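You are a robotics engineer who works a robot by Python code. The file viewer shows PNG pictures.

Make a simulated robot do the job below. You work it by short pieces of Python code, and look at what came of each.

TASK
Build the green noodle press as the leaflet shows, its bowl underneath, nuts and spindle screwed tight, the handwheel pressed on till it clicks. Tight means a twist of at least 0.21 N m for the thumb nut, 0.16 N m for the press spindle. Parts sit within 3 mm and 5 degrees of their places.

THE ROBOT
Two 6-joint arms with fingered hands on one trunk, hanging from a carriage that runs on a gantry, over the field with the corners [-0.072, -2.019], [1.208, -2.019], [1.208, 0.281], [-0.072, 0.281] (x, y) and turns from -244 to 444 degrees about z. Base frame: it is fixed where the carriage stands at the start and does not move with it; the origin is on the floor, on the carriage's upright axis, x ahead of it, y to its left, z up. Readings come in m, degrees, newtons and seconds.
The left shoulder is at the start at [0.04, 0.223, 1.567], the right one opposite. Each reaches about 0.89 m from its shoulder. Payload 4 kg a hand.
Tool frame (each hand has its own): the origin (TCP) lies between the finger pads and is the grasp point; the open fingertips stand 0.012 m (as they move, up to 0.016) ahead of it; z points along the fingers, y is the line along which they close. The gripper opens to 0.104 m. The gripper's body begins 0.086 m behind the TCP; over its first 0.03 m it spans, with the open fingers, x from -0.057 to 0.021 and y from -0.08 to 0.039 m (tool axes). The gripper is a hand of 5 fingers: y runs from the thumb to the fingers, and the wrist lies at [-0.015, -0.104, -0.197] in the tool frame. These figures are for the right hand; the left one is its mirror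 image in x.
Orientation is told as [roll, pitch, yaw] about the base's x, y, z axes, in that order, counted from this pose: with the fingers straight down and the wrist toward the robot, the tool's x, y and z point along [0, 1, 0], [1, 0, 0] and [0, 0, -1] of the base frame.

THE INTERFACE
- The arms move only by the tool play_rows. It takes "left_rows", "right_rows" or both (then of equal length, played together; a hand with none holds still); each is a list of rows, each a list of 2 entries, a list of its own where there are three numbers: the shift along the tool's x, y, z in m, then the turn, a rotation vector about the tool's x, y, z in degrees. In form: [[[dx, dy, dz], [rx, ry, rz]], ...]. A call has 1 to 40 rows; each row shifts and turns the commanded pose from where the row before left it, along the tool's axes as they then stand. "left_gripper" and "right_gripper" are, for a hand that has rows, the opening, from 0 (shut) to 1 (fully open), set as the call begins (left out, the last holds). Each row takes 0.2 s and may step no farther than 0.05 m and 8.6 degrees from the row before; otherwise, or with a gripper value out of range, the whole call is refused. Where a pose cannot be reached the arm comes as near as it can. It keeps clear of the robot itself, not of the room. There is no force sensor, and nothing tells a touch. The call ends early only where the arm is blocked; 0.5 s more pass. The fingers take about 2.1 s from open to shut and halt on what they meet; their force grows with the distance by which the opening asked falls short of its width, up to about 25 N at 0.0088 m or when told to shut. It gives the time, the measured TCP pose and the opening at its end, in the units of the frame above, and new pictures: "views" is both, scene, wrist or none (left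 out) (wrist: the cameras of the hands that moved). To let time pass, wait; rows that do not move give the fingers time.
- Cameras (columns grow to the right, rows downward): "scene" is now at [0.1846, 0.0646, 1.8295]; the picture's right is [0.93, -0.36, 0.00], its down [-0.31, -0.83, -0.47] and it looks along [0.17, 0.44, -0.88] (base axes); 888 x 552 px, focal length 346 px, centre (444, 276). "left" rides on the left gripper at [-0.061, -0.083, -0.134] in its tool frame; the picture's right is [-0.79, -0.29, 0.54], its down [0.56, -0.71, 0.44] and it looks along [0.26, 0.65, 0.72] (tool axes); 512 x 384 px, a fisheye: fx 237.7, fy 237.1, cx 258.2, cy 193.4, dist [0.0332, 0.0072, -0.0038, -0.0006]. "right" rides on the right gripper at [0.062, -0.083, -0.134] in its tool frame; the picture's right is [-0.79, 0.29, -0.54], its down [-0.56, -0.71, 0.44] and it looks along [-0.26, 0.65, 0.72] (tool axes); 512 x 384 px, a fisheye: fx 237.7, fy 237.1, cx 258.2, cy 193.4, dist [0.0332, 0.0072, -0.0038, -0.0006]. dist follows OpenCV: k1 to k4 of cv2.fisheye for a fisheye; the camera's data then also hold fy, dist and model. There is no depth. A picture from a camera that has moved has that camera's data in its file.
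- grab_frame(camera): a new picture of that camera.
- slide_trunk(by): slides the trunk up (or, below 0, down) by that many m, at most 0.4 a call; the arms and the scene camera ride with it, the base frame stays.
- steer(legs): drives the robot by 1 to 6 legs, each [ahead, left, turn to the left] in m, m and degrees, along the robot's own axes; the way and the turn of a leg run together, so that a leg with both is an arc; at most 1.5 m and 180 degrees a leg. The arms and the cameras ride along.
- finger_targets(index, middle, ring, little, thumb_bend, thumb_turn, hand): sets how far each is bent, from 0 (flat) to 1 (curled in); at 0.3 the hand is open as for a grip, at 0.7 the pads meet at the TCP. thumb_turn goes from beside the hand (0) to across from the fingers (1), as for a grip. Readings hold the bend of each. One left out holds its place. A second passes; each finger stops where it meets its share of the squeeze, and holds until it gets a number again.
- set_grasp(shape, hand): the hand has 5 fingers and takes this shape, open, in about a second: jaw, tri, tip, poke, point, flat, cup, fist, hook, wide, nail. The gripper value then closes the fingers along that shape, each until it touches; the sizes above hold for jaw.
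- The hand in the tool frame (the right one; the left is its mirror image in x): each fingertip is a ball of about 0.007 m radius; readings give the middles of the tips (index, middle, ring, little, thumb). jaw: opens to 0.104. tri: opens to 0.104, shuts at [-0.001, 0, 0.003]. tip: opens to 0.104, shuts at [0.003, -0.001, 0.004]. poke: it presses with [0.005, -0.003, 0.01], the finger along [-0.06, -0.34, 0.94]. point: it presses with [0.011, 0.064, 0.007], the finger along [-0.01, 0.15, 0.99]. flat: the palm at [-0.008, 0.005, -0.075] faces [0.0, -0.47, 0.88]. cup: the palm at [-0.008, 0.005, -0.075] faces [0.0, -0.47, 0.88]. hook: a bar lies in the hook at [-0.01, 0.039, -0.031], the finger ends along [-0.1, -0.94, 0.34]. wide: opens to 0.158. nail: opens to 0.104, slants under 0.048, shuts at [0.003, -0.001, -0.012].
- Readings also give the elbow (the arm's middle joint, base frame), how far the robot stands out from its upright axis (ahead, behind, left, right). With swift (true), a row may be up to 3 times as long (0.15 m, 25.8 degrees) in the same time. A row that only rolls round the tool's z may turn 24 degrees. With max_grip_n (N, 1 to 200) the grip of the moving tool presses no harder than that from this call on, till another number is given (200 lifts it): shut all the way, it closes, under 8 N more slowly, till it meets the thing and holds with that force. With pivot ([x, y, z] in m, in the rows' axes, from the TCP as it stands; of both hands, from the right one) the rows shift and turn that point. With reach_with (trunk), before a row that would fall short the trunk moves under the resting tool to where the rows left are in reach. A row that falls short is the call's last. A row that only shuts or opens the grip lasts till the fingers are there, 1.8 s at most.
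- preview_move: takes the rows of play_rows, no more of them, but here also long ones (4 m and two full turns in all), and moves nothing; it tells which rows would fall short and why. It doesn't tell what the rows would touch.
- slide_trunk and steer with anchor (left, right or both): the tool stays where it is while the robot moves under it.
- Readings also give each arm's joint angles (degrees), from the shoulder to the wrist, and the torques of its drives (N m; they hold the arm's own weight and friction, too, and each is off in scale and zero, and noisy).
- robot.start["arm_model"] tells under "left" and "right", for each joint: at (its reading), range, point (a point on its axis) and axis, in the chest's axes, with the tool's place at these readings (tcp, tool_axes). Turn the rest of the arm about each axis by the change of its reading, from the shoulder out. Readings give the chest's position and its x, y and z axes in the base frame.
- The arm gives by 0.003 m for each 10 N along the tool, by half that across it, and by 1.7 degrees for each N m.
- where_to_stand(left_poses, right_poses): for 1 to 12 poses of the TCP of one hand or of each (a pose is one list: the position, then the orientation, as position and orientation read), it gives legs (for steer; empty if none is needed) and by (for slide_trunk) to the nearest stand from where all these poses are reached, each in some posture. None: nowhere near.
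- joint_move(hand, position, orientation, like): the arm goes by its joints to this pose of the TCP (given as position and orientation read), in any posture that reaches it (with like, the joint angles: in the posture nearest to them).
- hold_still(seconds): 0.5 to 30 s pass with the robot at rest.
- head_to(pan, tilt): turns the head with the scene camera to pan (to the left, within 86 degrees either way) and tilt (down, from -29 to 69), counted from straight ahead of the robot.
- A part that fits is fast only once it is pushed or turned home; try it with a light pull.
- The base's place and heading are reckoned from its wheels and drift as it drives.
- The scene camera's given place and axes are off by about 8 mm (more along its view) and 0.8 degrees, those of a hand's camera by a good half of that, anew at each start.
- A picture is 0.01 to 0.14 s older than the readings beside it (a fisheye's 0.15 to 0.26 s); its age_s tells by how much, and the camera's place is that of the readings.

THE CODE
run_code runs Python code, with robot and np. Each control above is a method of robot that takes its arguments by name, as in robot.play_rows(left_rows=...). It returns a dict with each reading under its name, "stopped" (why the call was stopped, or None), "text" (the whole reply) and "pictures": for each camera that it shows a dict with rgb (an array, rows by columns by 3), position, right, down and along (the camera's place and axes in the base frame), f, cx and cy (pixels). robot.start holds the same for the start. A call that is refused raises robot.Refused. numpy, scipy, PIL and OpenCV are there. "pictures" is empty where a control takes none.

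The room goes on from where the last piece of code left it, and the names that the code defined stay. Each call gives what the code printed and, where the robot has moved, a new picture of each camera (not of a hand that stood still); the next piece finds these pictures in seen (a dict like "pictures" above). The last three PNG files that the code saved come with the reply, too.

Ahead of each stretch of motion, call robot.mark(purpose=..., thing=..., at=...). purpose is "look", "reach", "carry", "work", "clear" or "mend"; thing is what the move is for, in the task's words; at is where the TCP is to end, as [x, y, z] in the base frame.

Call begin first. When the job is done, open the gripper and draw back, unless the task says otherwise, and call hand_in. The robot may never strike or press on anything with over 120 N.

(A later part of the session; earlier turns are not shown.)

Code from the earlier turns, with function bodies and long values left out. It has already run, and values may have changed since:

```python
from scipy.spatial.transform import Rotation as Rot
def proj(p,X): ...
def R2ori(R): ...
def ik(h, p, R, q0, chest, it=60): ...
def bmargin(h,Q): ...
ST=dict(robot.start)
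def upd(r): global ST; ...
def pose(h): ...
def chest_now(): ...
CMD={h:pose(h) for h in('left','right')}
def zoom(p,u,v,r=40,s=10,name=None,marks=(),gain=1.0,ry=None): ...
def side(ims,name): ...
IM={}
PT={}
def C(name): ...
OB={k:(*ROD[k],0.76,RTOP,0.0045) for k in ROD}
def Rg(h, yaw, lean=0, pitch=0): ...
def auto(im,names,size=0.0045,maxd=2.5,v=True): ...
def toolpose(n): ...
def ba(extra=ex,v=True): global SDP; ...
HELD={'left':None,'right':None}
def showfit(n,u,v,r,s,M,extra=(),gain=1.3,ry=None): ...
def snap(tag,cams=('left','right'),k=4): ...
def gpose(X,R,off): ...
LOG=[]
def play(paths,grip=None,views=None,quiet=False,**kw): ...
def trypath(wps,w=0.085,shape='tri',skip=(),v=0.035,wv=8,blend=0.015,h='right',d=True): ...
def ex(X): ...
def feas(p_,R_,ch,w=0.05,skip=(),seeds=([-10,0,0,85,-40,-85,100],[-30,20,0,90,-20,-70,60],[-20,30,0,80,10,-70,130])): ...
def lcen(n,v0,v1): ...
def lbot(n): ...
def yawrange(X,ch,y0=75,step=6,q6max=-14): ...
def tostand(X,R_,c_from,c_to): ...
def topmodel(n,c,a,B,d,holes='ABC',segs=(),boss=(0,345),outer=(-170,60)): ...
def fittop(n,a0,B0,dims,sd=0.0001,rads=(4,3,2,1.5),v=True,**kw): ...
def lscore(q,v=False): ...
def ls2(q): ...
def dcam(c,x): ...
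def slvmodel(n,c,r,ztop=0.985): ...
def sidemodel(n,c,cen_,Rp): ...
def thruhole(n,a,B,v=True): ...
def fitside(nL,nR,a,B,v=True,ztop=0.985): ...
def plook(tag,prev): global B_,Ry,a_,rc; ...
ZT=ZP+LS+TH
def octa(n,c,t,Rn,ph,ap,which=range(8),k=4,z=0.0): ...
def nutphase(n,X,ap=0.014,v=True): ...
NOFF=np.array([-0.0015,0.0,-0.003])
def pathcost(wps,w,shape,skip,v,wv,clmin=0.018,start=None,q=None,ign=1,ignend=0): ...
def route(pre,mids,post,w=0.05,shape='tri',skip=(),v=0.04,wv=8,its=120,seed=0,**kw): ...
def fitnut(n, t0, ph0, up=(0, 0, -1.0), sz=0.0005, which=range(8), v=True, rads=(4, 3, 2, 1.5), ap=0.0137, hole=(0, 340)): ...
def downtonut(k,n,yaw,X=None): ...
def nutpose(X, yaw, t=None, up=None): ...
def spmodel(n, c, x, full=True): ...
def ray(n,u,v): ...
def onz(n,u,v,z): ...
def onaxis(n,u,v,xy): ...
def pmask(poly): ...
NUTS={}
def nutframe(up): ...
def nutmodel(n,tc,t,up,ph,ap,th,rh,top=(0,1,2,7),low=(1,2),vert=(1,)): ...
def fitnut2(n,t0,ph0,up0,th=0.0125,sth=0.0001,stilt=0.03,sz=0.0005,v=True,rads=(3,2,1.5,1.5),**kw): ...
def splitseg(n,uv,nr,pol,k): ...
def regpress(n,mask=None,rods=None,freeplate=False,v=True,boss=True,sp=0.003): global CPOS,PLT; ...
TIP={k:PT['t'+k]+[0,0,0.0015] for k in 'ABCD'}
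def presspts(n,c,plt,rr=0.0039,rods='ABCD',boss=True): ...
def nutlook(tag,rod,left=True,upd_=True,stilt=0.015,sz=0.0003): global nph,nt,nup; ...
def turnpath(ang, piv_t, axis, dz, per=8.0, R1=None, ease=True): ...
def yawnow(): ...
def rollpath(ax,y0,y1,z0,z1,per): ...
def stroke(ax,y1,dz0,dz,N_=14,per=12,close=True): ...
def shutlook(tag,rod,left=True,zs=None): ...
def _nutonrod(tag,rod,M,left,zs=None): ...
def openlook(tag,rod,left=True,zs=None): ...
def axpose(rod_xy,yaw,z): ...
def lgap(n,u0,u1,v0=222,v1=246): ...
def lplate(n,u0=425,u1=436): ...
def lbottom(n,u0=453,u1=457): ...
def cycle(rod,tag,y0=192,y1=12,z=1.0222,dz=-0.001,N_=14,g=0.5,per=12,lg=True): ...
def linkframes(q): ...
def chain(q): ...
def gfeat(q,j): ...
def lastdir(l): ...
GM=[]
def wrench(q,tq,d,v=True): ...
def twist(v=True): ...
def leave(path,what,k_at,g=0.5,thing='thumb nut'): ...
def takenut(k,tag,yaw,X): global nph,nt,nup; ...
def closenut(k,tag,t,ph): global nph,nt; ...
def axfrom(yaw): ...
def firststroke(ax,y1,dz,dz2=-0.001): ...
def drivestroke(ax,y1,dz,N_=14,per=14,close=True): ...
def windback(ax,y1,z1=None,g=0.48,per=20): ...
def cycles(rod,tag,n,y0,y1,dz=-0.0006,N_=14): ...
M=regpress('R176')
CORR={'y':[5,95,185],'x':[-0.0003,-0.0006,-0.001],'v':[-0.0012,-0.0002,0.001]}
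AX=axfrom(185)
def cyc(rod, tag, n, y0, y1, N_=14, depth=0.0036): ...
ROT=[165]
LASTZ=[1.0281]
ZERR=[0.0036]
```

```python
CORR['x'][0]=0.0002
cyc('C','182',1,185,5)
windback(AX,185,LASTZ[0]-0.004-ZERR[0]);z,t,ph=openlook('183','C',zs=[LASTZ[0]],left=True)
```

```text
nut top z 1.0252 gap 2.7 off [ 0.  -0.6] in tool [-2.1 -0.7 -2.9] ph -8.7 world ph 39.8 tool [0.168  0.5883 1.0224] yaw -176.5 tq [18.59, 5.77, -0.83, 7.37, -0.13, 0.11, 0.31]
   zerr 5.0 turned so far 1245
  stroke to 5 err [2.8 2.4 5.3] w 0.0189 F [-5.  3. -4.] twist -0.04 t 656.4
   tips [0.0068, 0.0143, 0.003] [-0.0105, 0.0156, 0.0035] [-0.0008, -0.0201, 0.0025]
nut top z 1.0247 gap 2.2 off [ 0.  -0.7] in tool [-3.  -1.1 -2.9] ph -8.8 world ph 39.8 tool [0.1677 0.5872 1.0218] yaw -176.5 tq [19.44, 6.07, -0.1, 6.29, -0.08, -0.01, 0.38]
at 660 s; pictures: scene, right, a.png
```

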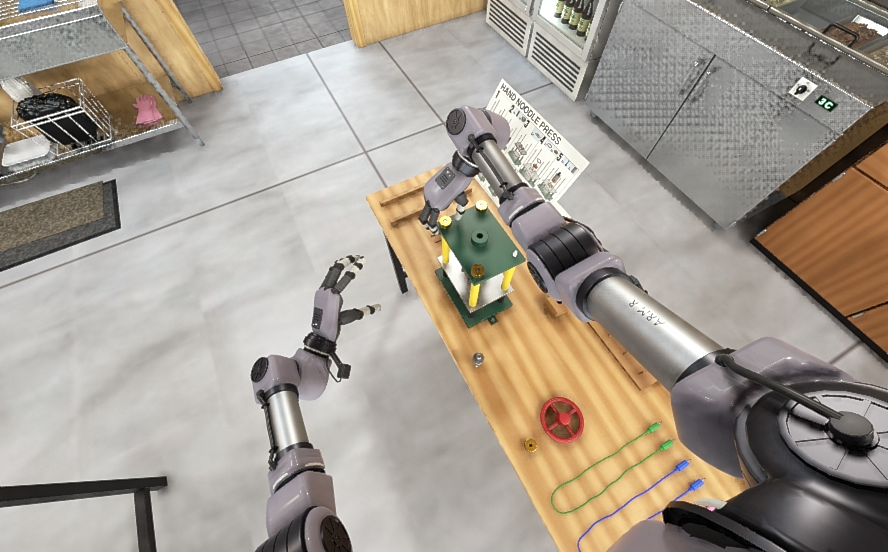

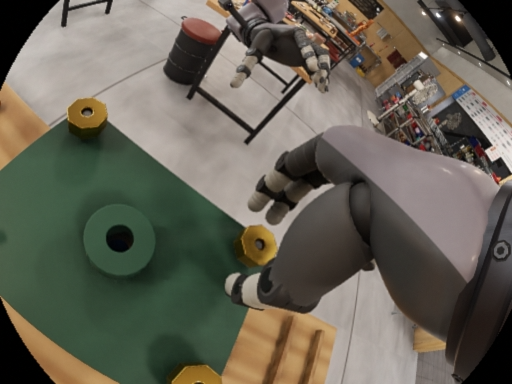

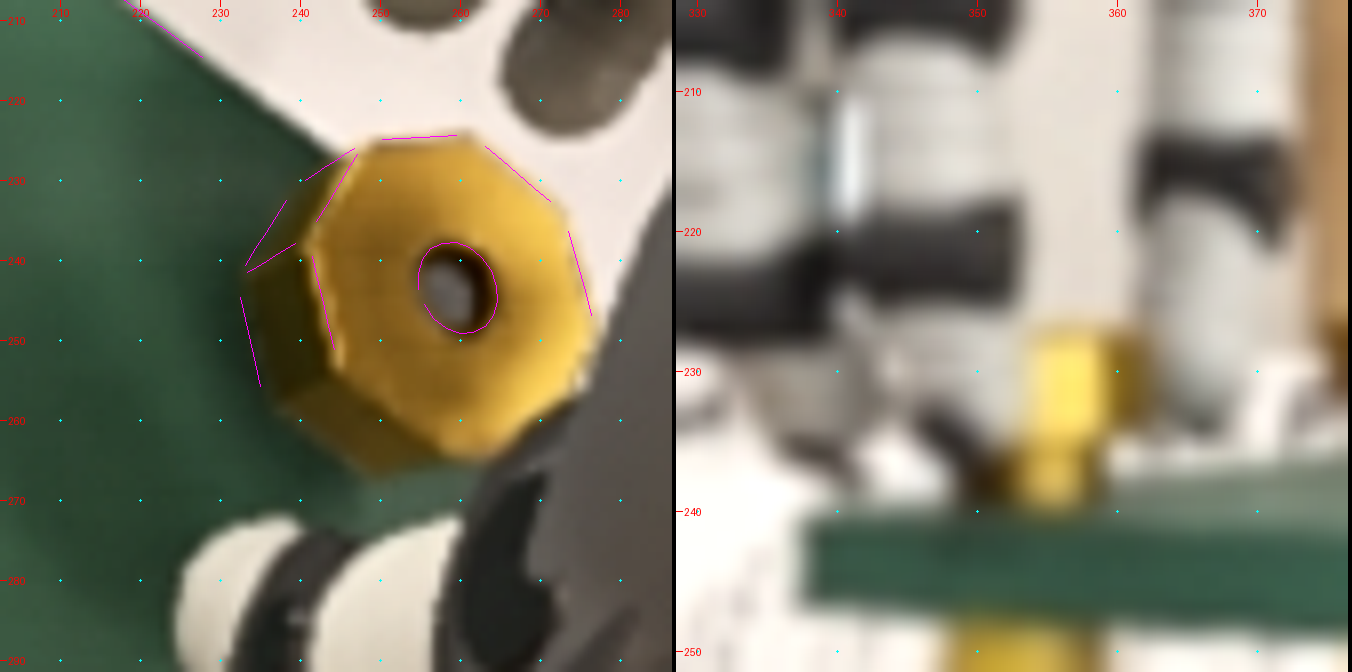

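```python
def tighten(rod,tag,ys,dz=-0.001,close=True,lim=0.36,N_=25):
    p,R=CMD['right'];z=p[2]+(dz if close else 0)
    if close:
        play({'right':[(np.r_[p[:2],z],R)]},{'right':0.0},quiet=True,max_grip_n=N_);w=twist(False);print('shut: twist %.2f'%w[5],ST['right_fingertips'][4])
    for i,y in enumerate(ys):
        y0=yawnow();play({'right':rollpath(AX,y0,y,z,z,12)},quiet=True,max_grip_n=N_);w=twist(False);ROT[0]+=y0-y
        print('yaw',y,'turned',round(ROT[0]),'F',w[:3].round(0),'twist %.2f'%w[5],'err',((pose('right')[0]-CMD['right'][0])*1e3).round(1),'tips',ST['right_fingertips'][0],ST['right_fingertips'][1],ST['right_fingertips'][4],'tq7',ST['right_joint torques'][6])
        zz,t,ph=shutlook('%s_%d'%(tag,i),rod,zs=[LASTZ[0]],left=False)
        if w[5]>lim or ST['right_fingertips'][4][0]<-0.004: print('tight');return True
    return False
LASTZ[0]=1.0243
tighten('C','184',[125,95,65,35,5])
```

```text
shut: twist -0.04 [0.0, -0.0187, 0.0024]
yaw 125 turned 1485 F [-5.  0.  1.] twist -0.06 err [0.5 0.4 6.1] tips [0.0068, 0.0136, 0.0031] [-0.0103, 0.0171, 0.0045] [0.0018, -0.0194, 0.0039] tq7 0.12
nut top z 1.0237 gap 1.2 off [0.  0.1] in tool [-3.5 -0.8 -2.8] ph -8.6 world ph 24.8 tool [0.1652 0.5898 1.0209] yaw 123.5 tq [15.37, 10.3, 0.02, 6.72, -1.76, 1.17, 0.12]
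yaw 95 turned 1515 F [-5. -1. -2.] twist 0.15 err [1.  0.8 6.3] tips [0.0068, 0.0139, 0.004] [-0.0103, 0.0171, 0.0045] [0.0002, -0.0189, 0.0036] tq7 0.31
nut top z 1.0231 gap 0.6 off [0.2 0.2] in tool [-3.5 -0.5 -2.3] ph -9.1 world ph 39.5 tool [0.1652 0.5915 1.0209] yaw 93.6 tq [14.84, 9.26, -0.68, 7.93, -2.27, 0.72, 0.31]
yaw 65 turned 1545 F [-10.   3.  -2.] twist 0.20 err [0.4 2.6 6.3] tips [0.0069, 0.0127, 0.0039] [-0.0103, 0.0171, 0.0045] [-0.0028, -0.0187, 0.0025] tq7 0.24
nut top z 1.0238 gap 1.3 off [ 0.  -0.1] in tool [-4.9 -1.4 -2.4] ph -0.7 world ph 18.2 tool [0.1648 0.5943 1.0214] yaw 63.9 tq [14.65, 10.29, -0.52, 7.67, -3.43, 0.01, 0.24]
yaw 35 turned 1575 F [-10.   2.  -3.] twist 0.35 err [0.9 3.7 6.5] tips [0.0065, 0.0121, 0.0027] [-0.0103, 0.0175, 0.0046] [-0.0046, -0.0199, 0.0023] tq7 0.3
nut top z 1.0234 gap 0.9 off [0. 0.] in tool [-6.1 -1.1 -1.9] ph -32.0 world ph 2.7 tool [0.166  0.5967 1.0215] yaw 34.7 tq [14.8, 6.95, -0.33, 6.63, -3.09, -1.58, 0.3]
tight
at 670 s; pictures: scene, right, a.png
```

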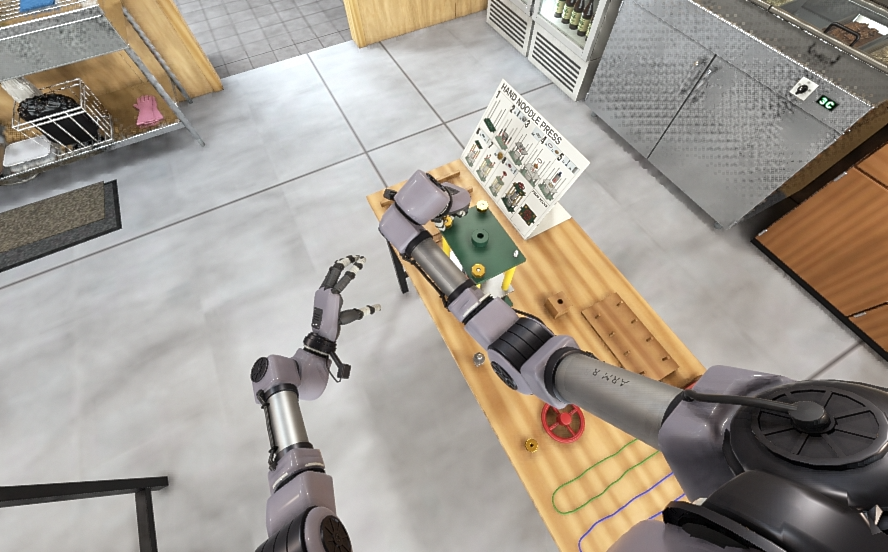

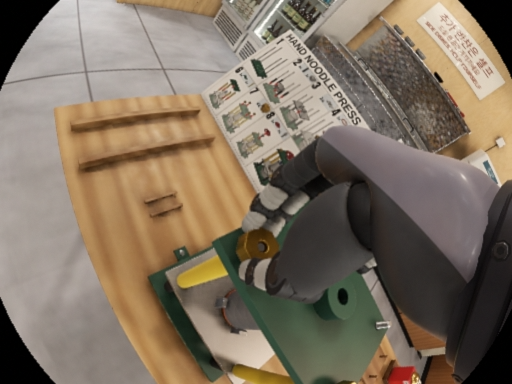

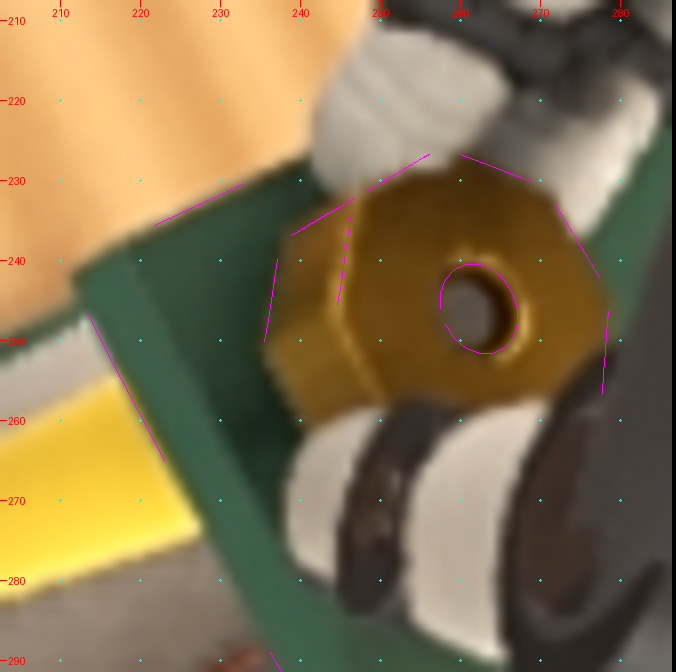

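```python
tighten('C','185',[25],close=False)
```

```text
yaw 25 turned 1585 F [-18.  -3.  -7.] twist 0.10 err [1.9 5.1 7.5] tips [0.0065, 0.0121, 0.0027] [-0.0103, 0.0175, 0.0046] [0.0023, -0.017, 0.002] tq7 -0.19
nut top z 1.0231 gap 0.6 off [0.  0.1] in tool [-5.9 -1.2 -1.4] ph 9.5 world ph 34.5 tool [0.1672 0.597  1.0217] yaw 25.0 tq [14.42, 5.93, 0.15, 6.58, -2.84, -3.45, -0.19]
at 671 s; pictures: scene, right, a.png
```

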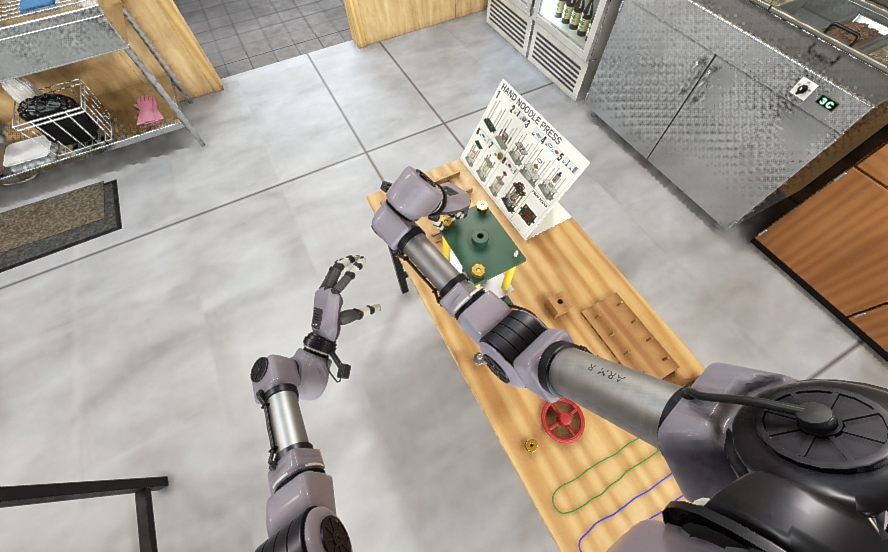

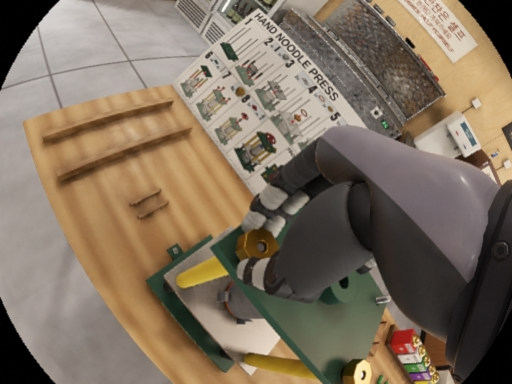

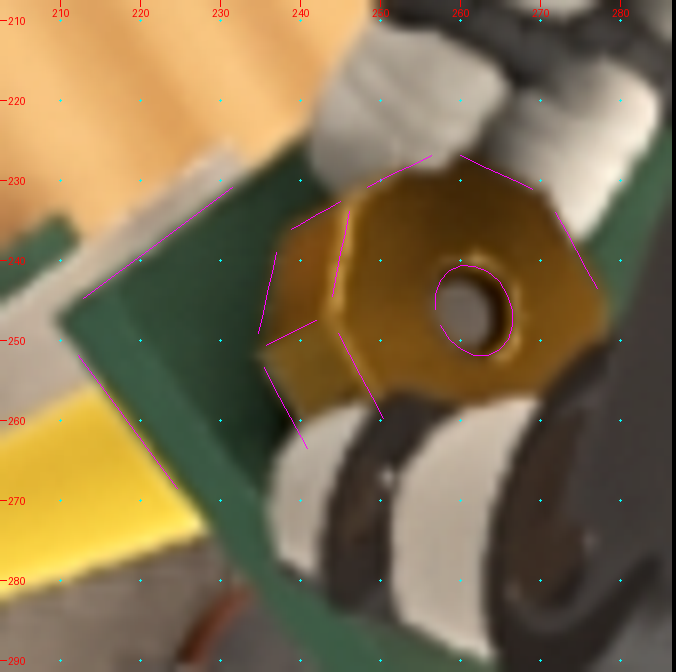

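```python
p,R=CMD['right']
windback(AX,87.5,p[2]-0.0012);z,t,ph=openlook('186','C',zs=[1.0232],left=True)
if abs(ph+7)<9 and np.abs(t-[-0.0022,-0.0012,-0.004]).max()<0.0025: tighten('C','187',[65],dz=0)
```

```text
nut top z 1.0229 gap 0.4 off [0.1 0.1] in tool [-1.  -0.1 -2.6] ph -6.9 world ph 33.9 tool [0.1676 0.5913 1.0202] yaw 85.7 tq [15.18, 3.9, 0.2, 7.75, -0.89, 0.86, 0.36]
shut: twist 0.05 [0.0003, -0.0188, 0.0029]
yaw 65 turned 1608 F [-2. -3. -3.] twist 0.28 err [ 5.3 -0.4  6.2] tips [0.0061, 0.0158, 0.004] [-0.0098, 0.0164, 0.0034] [-0.0046, -0.0168, 0.0014] tq7 0.5
nut top z 1.0234 gap 0.9 off [0.  0.1] in tool [-1.1  0.  -3.8] ph 16.1 world ph 35.0 tool [0.1676 0.5915 1.0196] yaw 63.9 tq [16.06, 4.09, -0.4, 8.21, -1.76, 0.25, 0.5]
tight
at 677 s; pictures: scene, right, a.png
```

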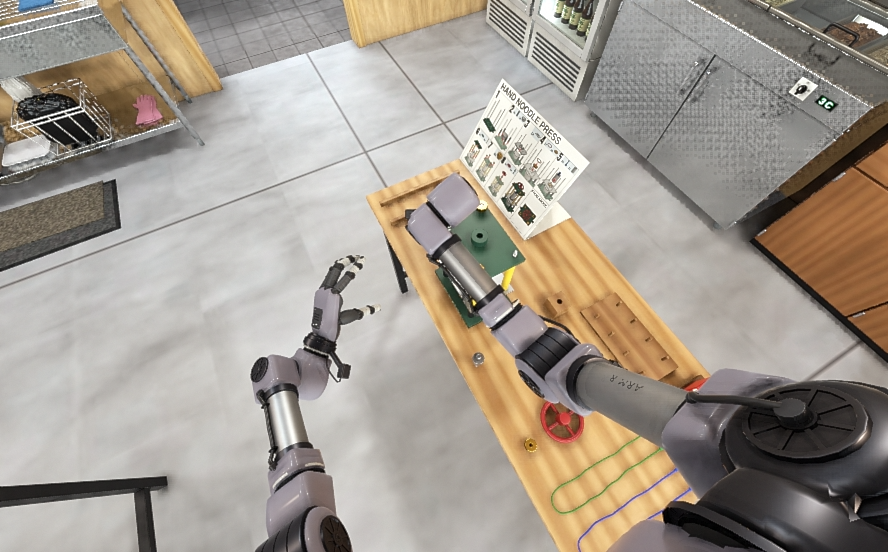

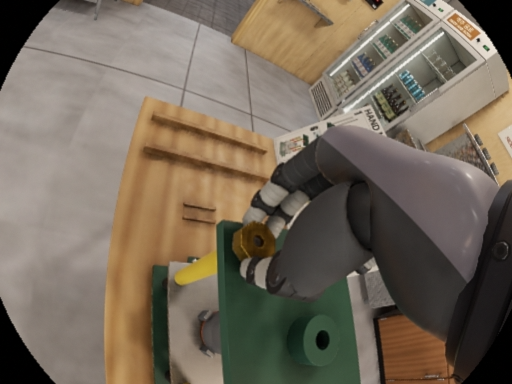

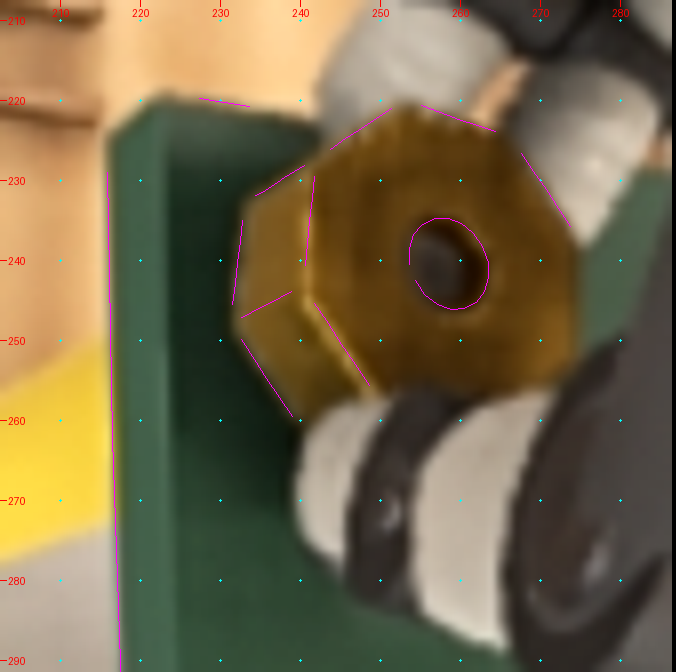

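```python
r=robot.grab_frame(camera='right');print([k for k in r.keys()])
TQ=[]
for i in range(12):
    r=robot.grab_frame(camera='right')
    if 'right_joint torques' in r: TQ.append(r['right_joint torques'])
if TQ:
    TQ=np.array(TQ);print(TQ.mean(0).round(2),TQ.std(0).round(2));wrench(np.array(ST['right_joint angles']),TQ.mean(0),np.zeros(7))
print([(round(g[0][-1],3),round(g[1],3)) for g in GM]);print(lastdir(LOG[-1]))
wrench(np.array(ST['right_joint angles']),np.array(ST['right_joint torques']),lastdir(LOG[-1]))
```

```text
['stopped', 'text', 'taken', 'pictures']
[(np.float64(0.005), np.float64(0.545)), (np.float64(0.107), np.float64(0.751)), (np.float64(-0.027), np.float64(0.428)), (np.float64(-0.004), np.float64(0.132)), (np.float64(-0.007), np.float64(0.113)), (np.float64(-0.001), np.float64(0.052))]
[ 1. -1.  0. -1. -1. -1.  1.]
hand exerts F [-1.8 -2.6 -3.3] M [ 0.04 -0.02  0.28] sd Mz 0.09
at 677 s; pictures: none, as the robot has not moved
```

```python
TQ=[ST['right_joint torques']]
for i in range(3):
    r=upd(robot.hold_still(seconds=0.5));TQ.append(r['right_joint torques']);print(TQ[-1],r['right_fingertips'][4]);twist()
    if TQ[-1]==TQ[-2]: break
wrench(np.array(ST['right_joint angles']),np.mean(TQ,0),np.zeros(7))
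# free-hand readings in the same posture for the zero
for l in LOG[-12:]: print(round(R2ori(l['pose'][1])[2]),l['tq'],end=' ');wrench(l['q'],l['tq'],np.zeros(7))
```

```text
[15.58, 3.73, 0.44, 8.97, -1.49, 0.51, 0.52] [-0.0037, -0.0179, 0.0023]
hand exerts F [-0.5 -2.9 -3.4] M [-0.    0.02  0.21] sd Mz 0.09
[16.21, 3.07, -0.39, 8.57, -1.23, 0.74, 0.63] [-0.0028, -0.0183, 0.0022]
hand exerts F [ 1.2 -1.8 -2.5] M [0.02 0.   0.29] sd Mz 0.09
[15.86, 2.68, 0.11, 9.35, -1.0, 0.78, 0.64] [-0.002, -0.0188, 0.0022]
hand exerts F [ 1.9 -3.3 -3.3] M [-0.    0.04  0.24] sd Mz 0.09
hand exerts F [ 0.2 -2.7 -3.2] M [0.01 0.01 0.26] sd Mz 0.09
-176 [18.59  5.77 -0.83  7.37 -0.13  0.11  0.31] hand exerts F [-0.5  0.3 -0.1] M [ 0.06 -0.   -0.05] sd Mz 0.09
3 [18.31  4.25 -0.52  8.17 -2.39 -1.11  0.23] hand exerts F [-5.2  2.7 -4.3] M [ 0.04  0.03 -0.04] sd Mz 0.09
-176 [19.44  6.07 -0.1   6.29 -0.08 -0.01  0.38] hand exerts F [ 0.   0.2 -0.6] M [ 0.03  0.03 -0.  ] sd Mz 0.09
-176 [19.45  7.32 -0.2   6.98 -0.08  0.24  0.28] hand exerts F [-1.1 -0.4 -0.8] M [-0.01 -0.01 -0.04] sd Mz 0.09
124 [15.37 10.3   0.02  6.72 -1.76  1.17  0.12] hand exerts F [-5.3  0.3  0.6] M [ 0.01  0.   -0.06] sd Mz 0.09
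93 [14.84  9.26 -0.68  7.93 -2.27  0.72  0.31] hand exerts F [-5.  -1.  -2.4] M [0.01 0.01 0.15] sd Mz 0.09
64 [14.65 10.29 -0.52  7.67 -3.43  0.01  0.24] hand exerts F [-9.6  3.3 -2.1] M [0.02 0.02 0.2 ] sd Mz 0.09
35 [14.8   6.95 -0.33  6.63 -3.09 -1.58  0.3 ] hand exerts F [-10.3   2.1  -2.8] M [ 0.01 -0.04  0.35] sd Mz 0.09
25 [14.42  5.93  0.15  6.58 -2.84 -3.45 -0.19] hand exerts F [-17.7  -2.6  -7. ] M [ 0.09 -0.04  0.1 ] sd Mz 0.09
86 [15.18  3.9   0.2   7.75 -0.89  0.86  0.36] hand exerts F [ 1.4 -0.5 -0.6] M [ 0.03 -0.03 -0.03] sd Mz 0.09
86 [14.8   5.24  0.42  8.77 -1.42  0.94  0.38] hand exerts F [-0.4 -1.1 -2.3] M [-0.04 -0.02  0.05] sd Mz 0.09
64 [16.06  4.09 -0.4   8.21 -1.76  0.25  0.5 ] hand exerts F [-1.7 -2.6 -3.4] M [ 0.04 -0.02  0.28] sd Mz 0.09
at 678 s; pictures: scene
```

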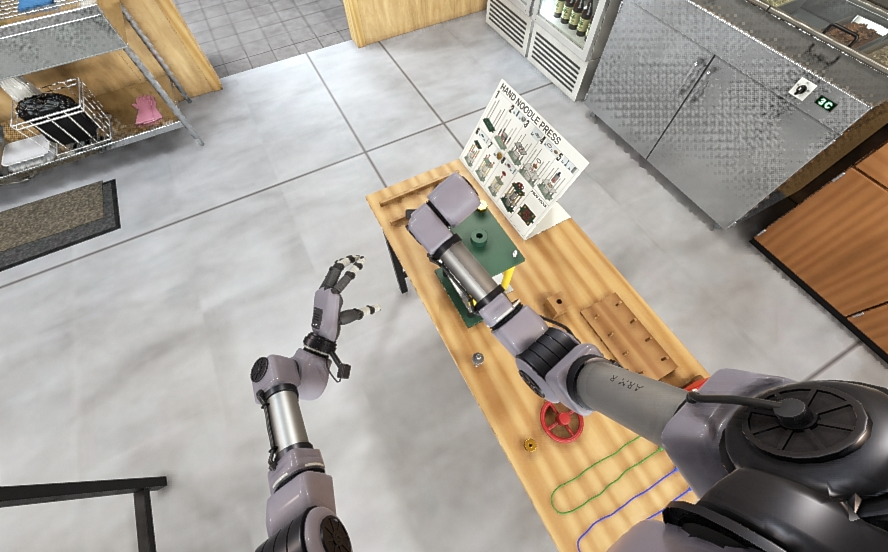

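```python
OB['nC']=(*TIP['C'][:2],ZT,1.024,0.0155);HELD['right']=None
ch=np.array(chest_now())
for dz in(0,0.04):
    ch2=ch+[0,0,dz,0];q=feas(TIP['B']+[0,0,0.002],Rg('right',195),ch2,skip=('B','yB','A','yA'));print('dz',dz)
    for y in range(195,0,-15):
        q=ik('right',TIP['B']+[0,0,0.002],Rg('right',y),q,ch2,it=30)[0];print(y,q.round(0),round(float(bmargin('right',q[None])[0]),1))
x4,M4=nutphase('R175a',PT['n4'])
```

```text
dz 0
195 [  12.   47.    0.   89.   84. -100.  -85.] 15.0
180 [  5.  52.   0.  94.  88. -85. -71.] 29.6
165 [ -4.  58.   0. 101.  88. -70. -57.] 43.5
150 [-12.  63.   0. 107.  83. -55. -39.] 37.3
135 [-19.  65.   0. 112.  69. -45. -15.] 31.9
120 [-22.  62.   0. 116.  50. -44.  10.] 28.4
105 [-22.  55.   0. 118.  33. -52.  28.] 26.2
90 [-18.  46.   0. 119.  20. -63.  39.] 25.1
75 [-13.  36.   0. 119.   9. -74.  47.] 25.4
60 [ -8.  27.   0. 117.  -2. -84.  54.] 27.5
45 [ -3.  21.   0. 113. -12. -92.  61.] 23.3
30 [  2.  16.   0. 108. -20. -99.  70.] 16.0
15 [   6.   13.    0.  103.  -25. -106.   80.] 8.8
dz 0.04
195 [ 13.  43.   0.  83.  79. -99. -90.] 15.8
180 [  6.  47.   0.  89.  83. -86. -76.] 29.1
165 [ -2.  51.   0.  95.  83. -72. -62.] 43.1
150 [ -9.  54.   0. 102.  78. -59. -44.] 42.5
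135 [-15.  54.   0. 107.  65. -50. -23.] 37.2
120 [-18.  51.   0. 110.  48. -48.  -0.] 33.7
105 [-18.  45.   0. 112.  31. -52.  19.] 31.7
90 [-16.  38.   0. 113.  17. -60.  33.] 30.9
75 [-13.  31.   0. 113.   5. -68.  44.] 31.5
60 [ -9.  24.   0. 111.  -5. -77.  53.] 33.5
45 [ -5.  18.   0. 107. -14. -85.  63.] 30.4
30 [ -0.  14.   0. 103. -21. -92.  73.] 22.7
15 [   5.   12.    0.   97.  -25. -100.   83.] 15.1
R175a xy [0.1272 0.082 ] phase 38.9 apothem 0.0129 hole 0.004
at 678 s; pictures: none, as the robot has not moved
```

```python
p,R=CMD['right'];R_=Rg('right',174);tg=gpose(PT['n4']+[0,0,0.04],R_,NOFF)
wps=route([(p+[0,0,0.045],R)],[[0.16,0.39,1.075,115],[0.135,0.22,0.95,155]],[tg],w=0.052,clmin=0.03,ign=2,its=160,v=0.042)
path=trypath(wps,w=0.052,v=0.042,blend=0.02)
```

```text
route [[0.147, 0.402, 1.071, 111.807], [0.138, 0.255, 0.922, 152.36]] cost 12.52 pen 4.21
chk right n 20 err 0.0001 margin 10 step 12 clear 0.009 nC row 0 end [-45.  12.   0. 112.  50. -56. -85.]  | every row is in reach
9:nC 24:nC 26:nC 36:nC 31:nA 34:nA 36:nA 30:nA 31:nA 36:nA 49:tp0 71:tp0 75:spindle 66:spindle 77:spindle 68:wheel 40:wheel 21:wheel 16:wheel 15:wheel
[0.163 0.592 1.03 ] [ 0.  0. 65.] [ 23.   7.  85. -16. -78.  37.]
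[0.163 0.582 1.058] [ 0.  0. 67.] [ 23.   7.  91. -14. -83.  34.]
[0.16  0.55  1.061] [ 0.  0. 75.] [ 17.   9. 100.  -9. -85.  27.]
[0.157 0.519 1.063] [ 0.  0. 83.] [ 12.  11. 109.  -3. -86.  22.]
[0.154 0.487 1.065] [ 0.  0. 91.] [  6.  13. 117.   3. -87.  17.]
[0.152 0.456 1.067] [ 0.  0. 99.] [  1.  17. 123.  10. -87.  14.]
[0.149 0.424 1.069] [  0.   0. 106.] [ -5.  21. 130.  17. -86.  12.]
[0.147 0.394 1.062] [  0.   0. 114.] [-11.  26. 134.  23. -81.   9.]
[0.145 0.365 1.034] [  0.   0. 122.] [-19.  29. 134.  27. -74.   3.]
[0.143 0.337 1.005] [  0.   0. 130.] [-24.  30. 133.  31. -67.  -5.]
[0.142 0.309 0.977] [  0.   0. 137.] [-29.  30. 132.  35. -62. -15.]
[0.14  0.281 0.948] [  0.   0. 145.] [-32.  29. 130.  40. -60. -27.]
[0.138 0.252 0.92 ] [  0.   0. 152.] [-35.  27. 127.  44. -59. -39.]
[0.136 0.219 0.896] [  0.   0. 157.] [-38.  24. 125.  45. -58. -48.]
[0.134 0.186 0.872] [  0.   0. 161.] [-40.  21. 123.  47. -57. -57.]
[0.132 0.153 0.849] [  0.   0. 165.] [-43.  18. 120.  48. -57. -66.]
[0.13  0.119 0.825] [  0.   0. 169.] [-44.  15. 117.  49. -57. -75.]
[0.128 0.093 0.806] [  0.   0. 172.] [-45.  13. 114.  50. -56. -82.]
[0.127 0.083 0.798] [  0.   0. 174.] [-45.  12. 112.  50. -56. -85.]
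[0.127 0.08  0.796] [  0.   0. 174.] [-45.  12. 112.  50. -56. -85.]
at 678 s; pictures: scene
```

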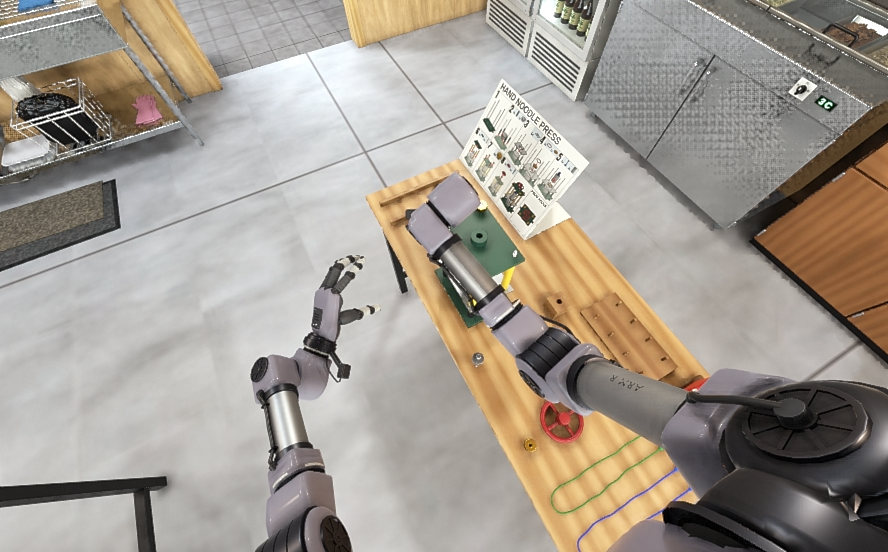

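```python
p,R=CMD['right'];R_=Rg('right',129);tg=gpose(PT['n4']+[0,0,0.04],R_,NOFF)
wps=route([(p+[0,0,0.045],R)],[[0.16,0.39,1.075,105],[0.135,0.22,0.93,128]],[tg],w=0.052,clmin=0.03,ign=2,its=160,v=0.042)
path=trypath(wps,w=0.052,v=0.042,blend=0.02)
W_=np.array([0.23,0.085,0.76]);L_=[]
for n in IM:
    try:
        c=C(n);d=np.linalg.norm(c['position']-W_);uv=proj(c,W_)
        if 20<uv[0]<IM[n]['rgb'].shape[1]-20 and 20<uv[1]<IM[n]['rgb'].shape[0]-20 and (W_-c['position'])@c['along']>0: L_.append((round(float(d),3),n,uv.round(0),round(float(np.degrees(np.arcsin((c['position']-W_)[2]/d))))))
    except Exception as e: pass
L_.sort(key=lambda a:a[0]);print([(a[0],a[1],a[3]) for a in L_])
```

```text
route [[0.107, 0.411, 1.045, 90.847], [0.116, 0.227, 0.908, 124.226]] cost 8.09 pen 0.0
chk right n 18 err 0.0000 margin 13 step 10 clear 0.009 nC row 0 end [-53.   0.   0. 111.  33. -28. -50.]  | every row is in reach
9:nC 21:nC 20:nC 35:nA 34:tp1 32:nA 30:nA 39:tp0 56:tp0 76:tp0 80:spindle 65:spindle 72:spindle 75:wheel 48:wheel 34:wheel 31:n4 30:n4
[0.163 0.592 1.03 ] [ 0.  0. 65.] [ 23.   7.  85. -16. -78.  37.]
[0.159 0.579 1.057] [ 0.  0. 67.] [ 23.   7.  91. -15. -83.  34.]
[0.147 0.54  1.055] [ 0.  0. 72.] [ 16.   5. 101. -14. -85.  29.]
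[0.135 0.5   1.052] [ 0.  0. 78.] [ 10.   3. 110. -12. -86.  24.]
[0.122 0.461 1.049] [ 0.  0. 84.] [  4.   1. 117. -11. -86.  18.]
[0.11  0.421 1.045] [ 0.  0. 89.] [ -2.  -3. 124. -11. -86.  11.]
[0.108 0.385 1.026] [ 0.  0. 96.] [ -9.  -3. 128.  -7. -82.   6.]
[0.11  0.352 1.001] [  0.   0. 102.] [-17.  -2. 130.  -3. -76.   1.]
[0.111 0.319 0.976] [  0.   0. 108.] [-24.  -0. 131.   2. -70.  -4.]
[0.113 0.285 0.951] [  0.   0. 114.] [-31.   1. 131.   7. -64.  -9.]
[0.115 0.252 0.927] [  0.   0. 120.] [-36.   3. 130.  12. -58. -16.]
[0.116 0.219 0.902] [  0.   0. 124.] [-41.   3. 128.  16. -52. -23.]
[0.119 0.186 0.877] [  0.   0. 126.] [-45.   2. 125.  18. -46. -28.]
[0.121 0.153 0.852] [  0.   0. 127.] [-49.   1. 121.  21. -39. -34.]
[0.123 0.12  0.826] [  0.   0. 128.] [-51.   1. 117.  26. -34. -40.]
[0.125 0.093 0.806] [  0.   0. 129.] [-52.   0. 113.  30. -30. -46.]
[0.126 0.083 0.799] [  0.   0. 129.] [-53.   0. 112.  32. -28. -49.]
[0.126 0.08  0.796] [  0.   0. 129.] [-53.   0. 111.  33. -28. -50.]
[(0.531, 'R41', 19), (0.531, 'R42', 18), (0.531, 'R43', 17), (0.547, 'R66', 24), (0.556, 'R69', 11), (0.559, 'R70', 11), (0.56, 'R73', 23), (0.563, 'R71', 14), (0.564, 'R65', 27), (0.569, 'R68', 14), (0.57, 'R72', 25), (0.572, 'R74', 26), (0.573, 'R67', 16), (0.58, 'R153s', 42), (0.581, 'R152s', 42), (0.581, 'R154s', 42), (0.582, 'R155s', 42), (0.582, 'R156t', 42), (0.583, 'R149', 42), (0.583, 'R151', 42), (0.586, 'R147', 43), (0.59, 'R40', 31), (0.593, 'R75', 30), (0.594, 'L80', 27), (0.594, 'L81', 27), (0.594, 'L83', 27), (0.594, 'L85', 27), (0.594, 'L86', 27), (0.594, 'L87', 27), (0.594, 'L88', 27), (0.594, 'L89', 27), (0.595, 'L76', 27), (0.595, 'L77', 27), (0.595, 'L78', 27), (0.595, 'L79', 27), (0.595, 'L82', 27), (0.595, 'L84', 27), (0.595, 'L90', 27), (0.666,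 'R39', 41), (0.705, 'R180', 34), (0.705, 'R181', 34), (0.706, 'R163', 34), (0.709, 'R167_0s', 34), (0.71, 'R164_0s', 34), (0.71, 'R165', 34), (0.71, 'R166s', 34), (0.71, 'R167_1s', 34), (0.71, 'R167_2s', 34), (0.71, 'R168_0s', 34), (0.71, 'R168_1s', 34), (0.717, 'R171', 34), (0.72, 'R64', 11), (0.72, 'R169', 34), (0.721, 'R63', 10), (0.727, 'R62', 13), (0.901, 'R46', 8), (0.902, 'R47', 8), (0.902, 'R49', 9), (0.903, 'R48', 8), (0.906, 'R45', 13), (0.954, 'R44', 22), (0.971, 'S174', 72), (1.051, 'S0', 88), (1.054, 'S3', 85), (1.054, 'S4', 85), (1.068, 'S2', 80), (1.101, 'S5', 72), (1.101, 'S6', 73)]
at 678 s; pictures: scene
```

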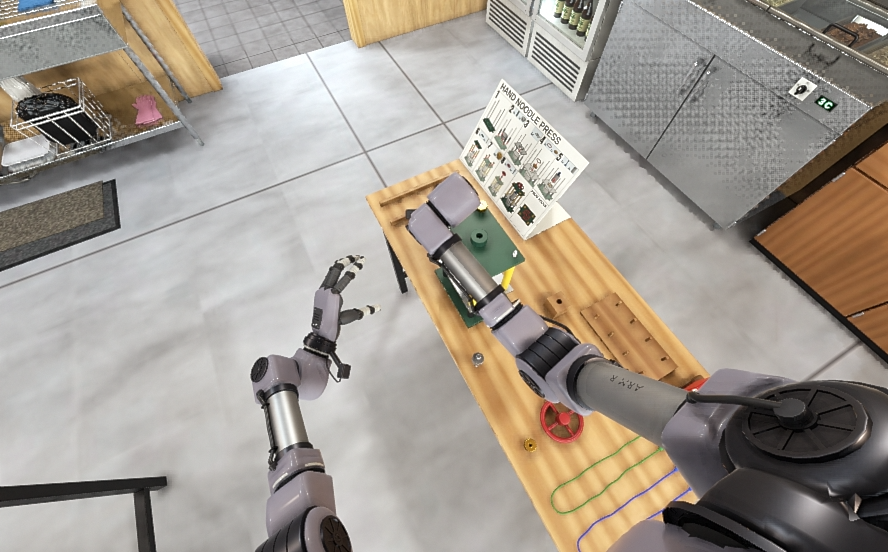

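```python
leave(path,'thumb nut',[0.127,0.082,0.757])
snap('188');auto('R188',['n4'],maxd=6);ba(ex,v=False)
x,M=nutphase('R188',PT['n4']);showfit('R188',232,252,45,9,M).save('a.png');print(toolpose('R188')[0],pose('right')[0],PT['n4'])
zoom(IM['L188'],410,232,70,7,'b.png',gain=1.5,ry=26)
```

```text
w 0.0523 tips [[0.0087, 0.0334, 0.0044], [-0.0105, 0.0329, 0.0043], [-0.0266, -0.0079, -0.0556], [-0.0423, -0.0102, -0.0626], [0.0004, -0.034, 0.0017]] bend [0.5, 0.5, 0.95, 0.96, 0.5, 1.0] t 679.8
right [0.1183 0.079  0.8084] [0.2, 0.3, 127.4] err mm [-7.8 -1.2 12. ] deg 1.64 w 0.0523 q [-54.4, -2.2, 0.0, 114.2, 29.0, -29.3, -46.9]
time: 683.8
left_position: [-0.0582, 0.5213, 1.023]
left_orientation: [-57.5, -51.6, 83.9]
left_grip_width: 0.1037
left_shape: jaw
left_bend: [0.3, 0.3, 0.3, 0.3, 0.3, 0.98]
left_fingertips: [[-0.0107, 0.0578, 0.0025], [0.0103, 0.0591, 0.0039], [0.0305, 0.0583, 0.0008], [0.0546, 0.0551, -0.0184], [0.0006, -0.0599, 0.0015]]
left_joint angles: [32.8, -13.3, 0.0, 38.5, 104.0, -60.0, -86.4]
left_joint torques: [15.54, -7.06, -0.95, 7.72, 1.56, -0.52, -0.18]
left_elbow: [-0.2638, 0.1308, 1.1759]
right_position: [0.1183, 0.079, 0.8084]
right_orientation: [0.2, 0.3, 127.4]
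right_grip_width: 0.0523
ri
Traceback (most recent call last):
  File "code349", line 1, in <module>
    leave(path,'thumb nut',[0.127,0.082,0.757])
    ~~~~~^^^^^^^^^^^^^^^^^^^^^^^^^^^^^^^^^^^^^^
  File "code305", line 6, in leave
    robot.mark(purpose='reach',thing=what,at=[float(v) for v in k_at]);play({'right':path})
                                                                       ~~~~^^^^^^^^^^^^^^^^
  File "code53", line 6, in play
    r=_play(paths,grip,views,quiet,**kw)
  File "code25", line 23, in play
    rep(r,paths.keys());print(r['text'][:600]);raise RuntimeError('move fell short')
                                               ^^^^^^^^^^^^^^^^^^^^^^^^^^^^^^^^^^^^^
RuntimeError: move fell short
at 684 s; pictures: scene, right
```

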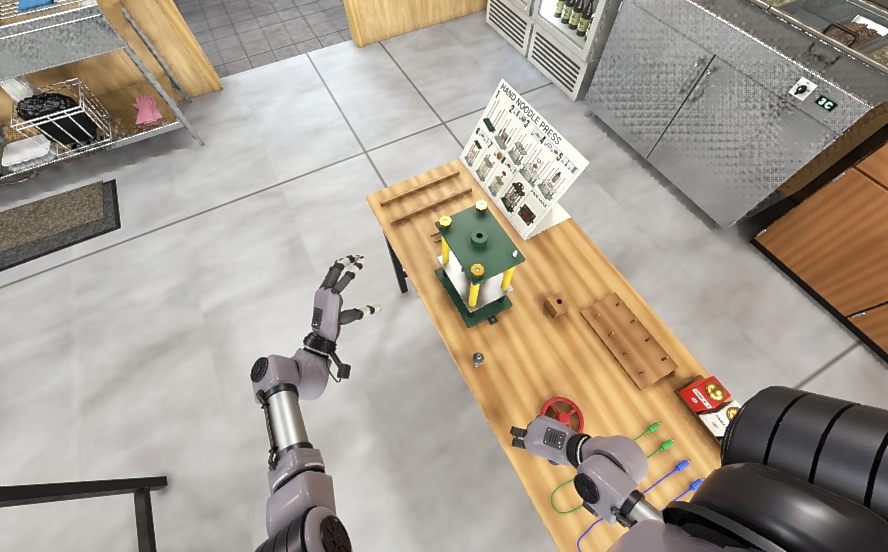

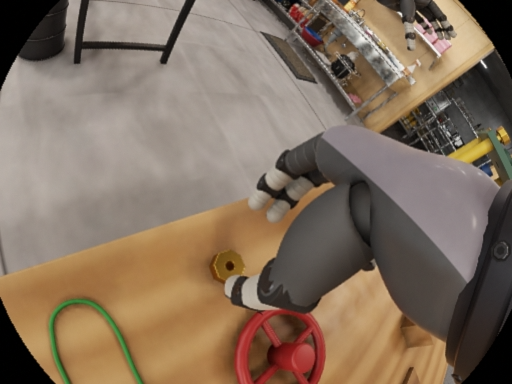

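```python
twist()
for l in LOG[-14:]:
    print(len(l['path']),l['path'][-1][0].round(4),'yaw %.0f'%R2ori(l['path'][-1][1])[2],((l['pose'][0]-l['path'][-1][0])*1e3).round(1),np.degrees(Rot.from_matrix(l['pose'][1]@l['path'][-1][1].T).as_rotvec()).round(1))
print(np.degrees(Rot.from_matrix(pose('right')[1]@CMD['right'][1].T).as_rotvec()).round(2))
snap('188');auto('R188',['n4'],maxd=8);ba(ex,v=False)
x,M=nutphase('R188',PT['n4']);showfit('R188',232,262,45,9,M).save('a.png');print(toolpose('R188')[0],pose('right')[0],PT['n4'])
zoom(IM['L188'],410,232,70,7,'b.png',gain=1.5,ry=26)
zoom(IM['R188'],280,340,55,8,'c.png')
```

```text
hand exerts F [ 1.2  0.3 -3.5] M [ 0.07  0.07 -0.06] sd Mz 0.10
15 [0.1659 0.5926 1.0178] yaw 5 [3.3 3.  4.7] [-0.1 -0.  -1.3]
11 [0.1634 0.5866 1.0175] yaw -175 [4.8 1.  4.3] [-0.6 -0.1 -1.3]
15 [0.1658 0.5931 1.0169] yaw 5 [2.8 2.4 5.3] [-0.5  0.2 -1.6]
11 [0.1634 0.5866 1.0155] yaw -175 [4.3 0.2 5.5] [-0.5  0.4 -1.3]
1 [0.1634 0.5866 1.0145] yaw -175 [3.9 0.8 7.3] [-0.6  0.3 -1.4]
6 [0.1625 0.5892 1.0145] yaw 125 [0.5 0.4 6.1] [-0.8  0.2 -1.5]
4 [0.1628 0.5905 1.0145] yaw 95 [1.  0.8 6.3] [-0.4  0.3 -1.7]
4 [0.1633 0.5916 1.0145] yaw 65 [0.4 2.6 6.3] [-0.3  0.4 -1.3]
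4 [0.1644 0.5926 1.0145] yaw 35 [0.9 3.7 6.5] [-0.2  0.2 -0.5]
2 [0.1648 0.5928 1.0145] yaw 25 [1.9 5.1 7.5] [-0.3  0.2 -0.2]
6 [0.1629 0.5908 1.0133] yaw 88 [4.9 1.9 6.6] [-0.7 -0.2 -1.6]
1 [0.1629 0.5908 1.0133] yaw 88 [5.5 0.6 6.2] [-0.7  0.1 -1.6]
3 [0.1633 0.5916 1.0133] yaw 65 [ 5.3 -0.4  6.2] [-0.6 -0.1 -1. ]
1 [0.1633 0.5916 1.0133] yaw 65 [3.4 0.6 7.7] [-0.8  0.  -1.3]
[-0.36 -0.03 -1.6 ]
R188 n4(-0.2,0.6)
R188 xy [0.1272 0.081 ] phase 0.1 apothem 0.0143 hole 0.004
[0.1183 0.0793 0.8093] [0.1183 0.079  0.8084] [0.1274 0.081  0.7592]
at 684 s; pictures: a.png, b.png, c.png
```

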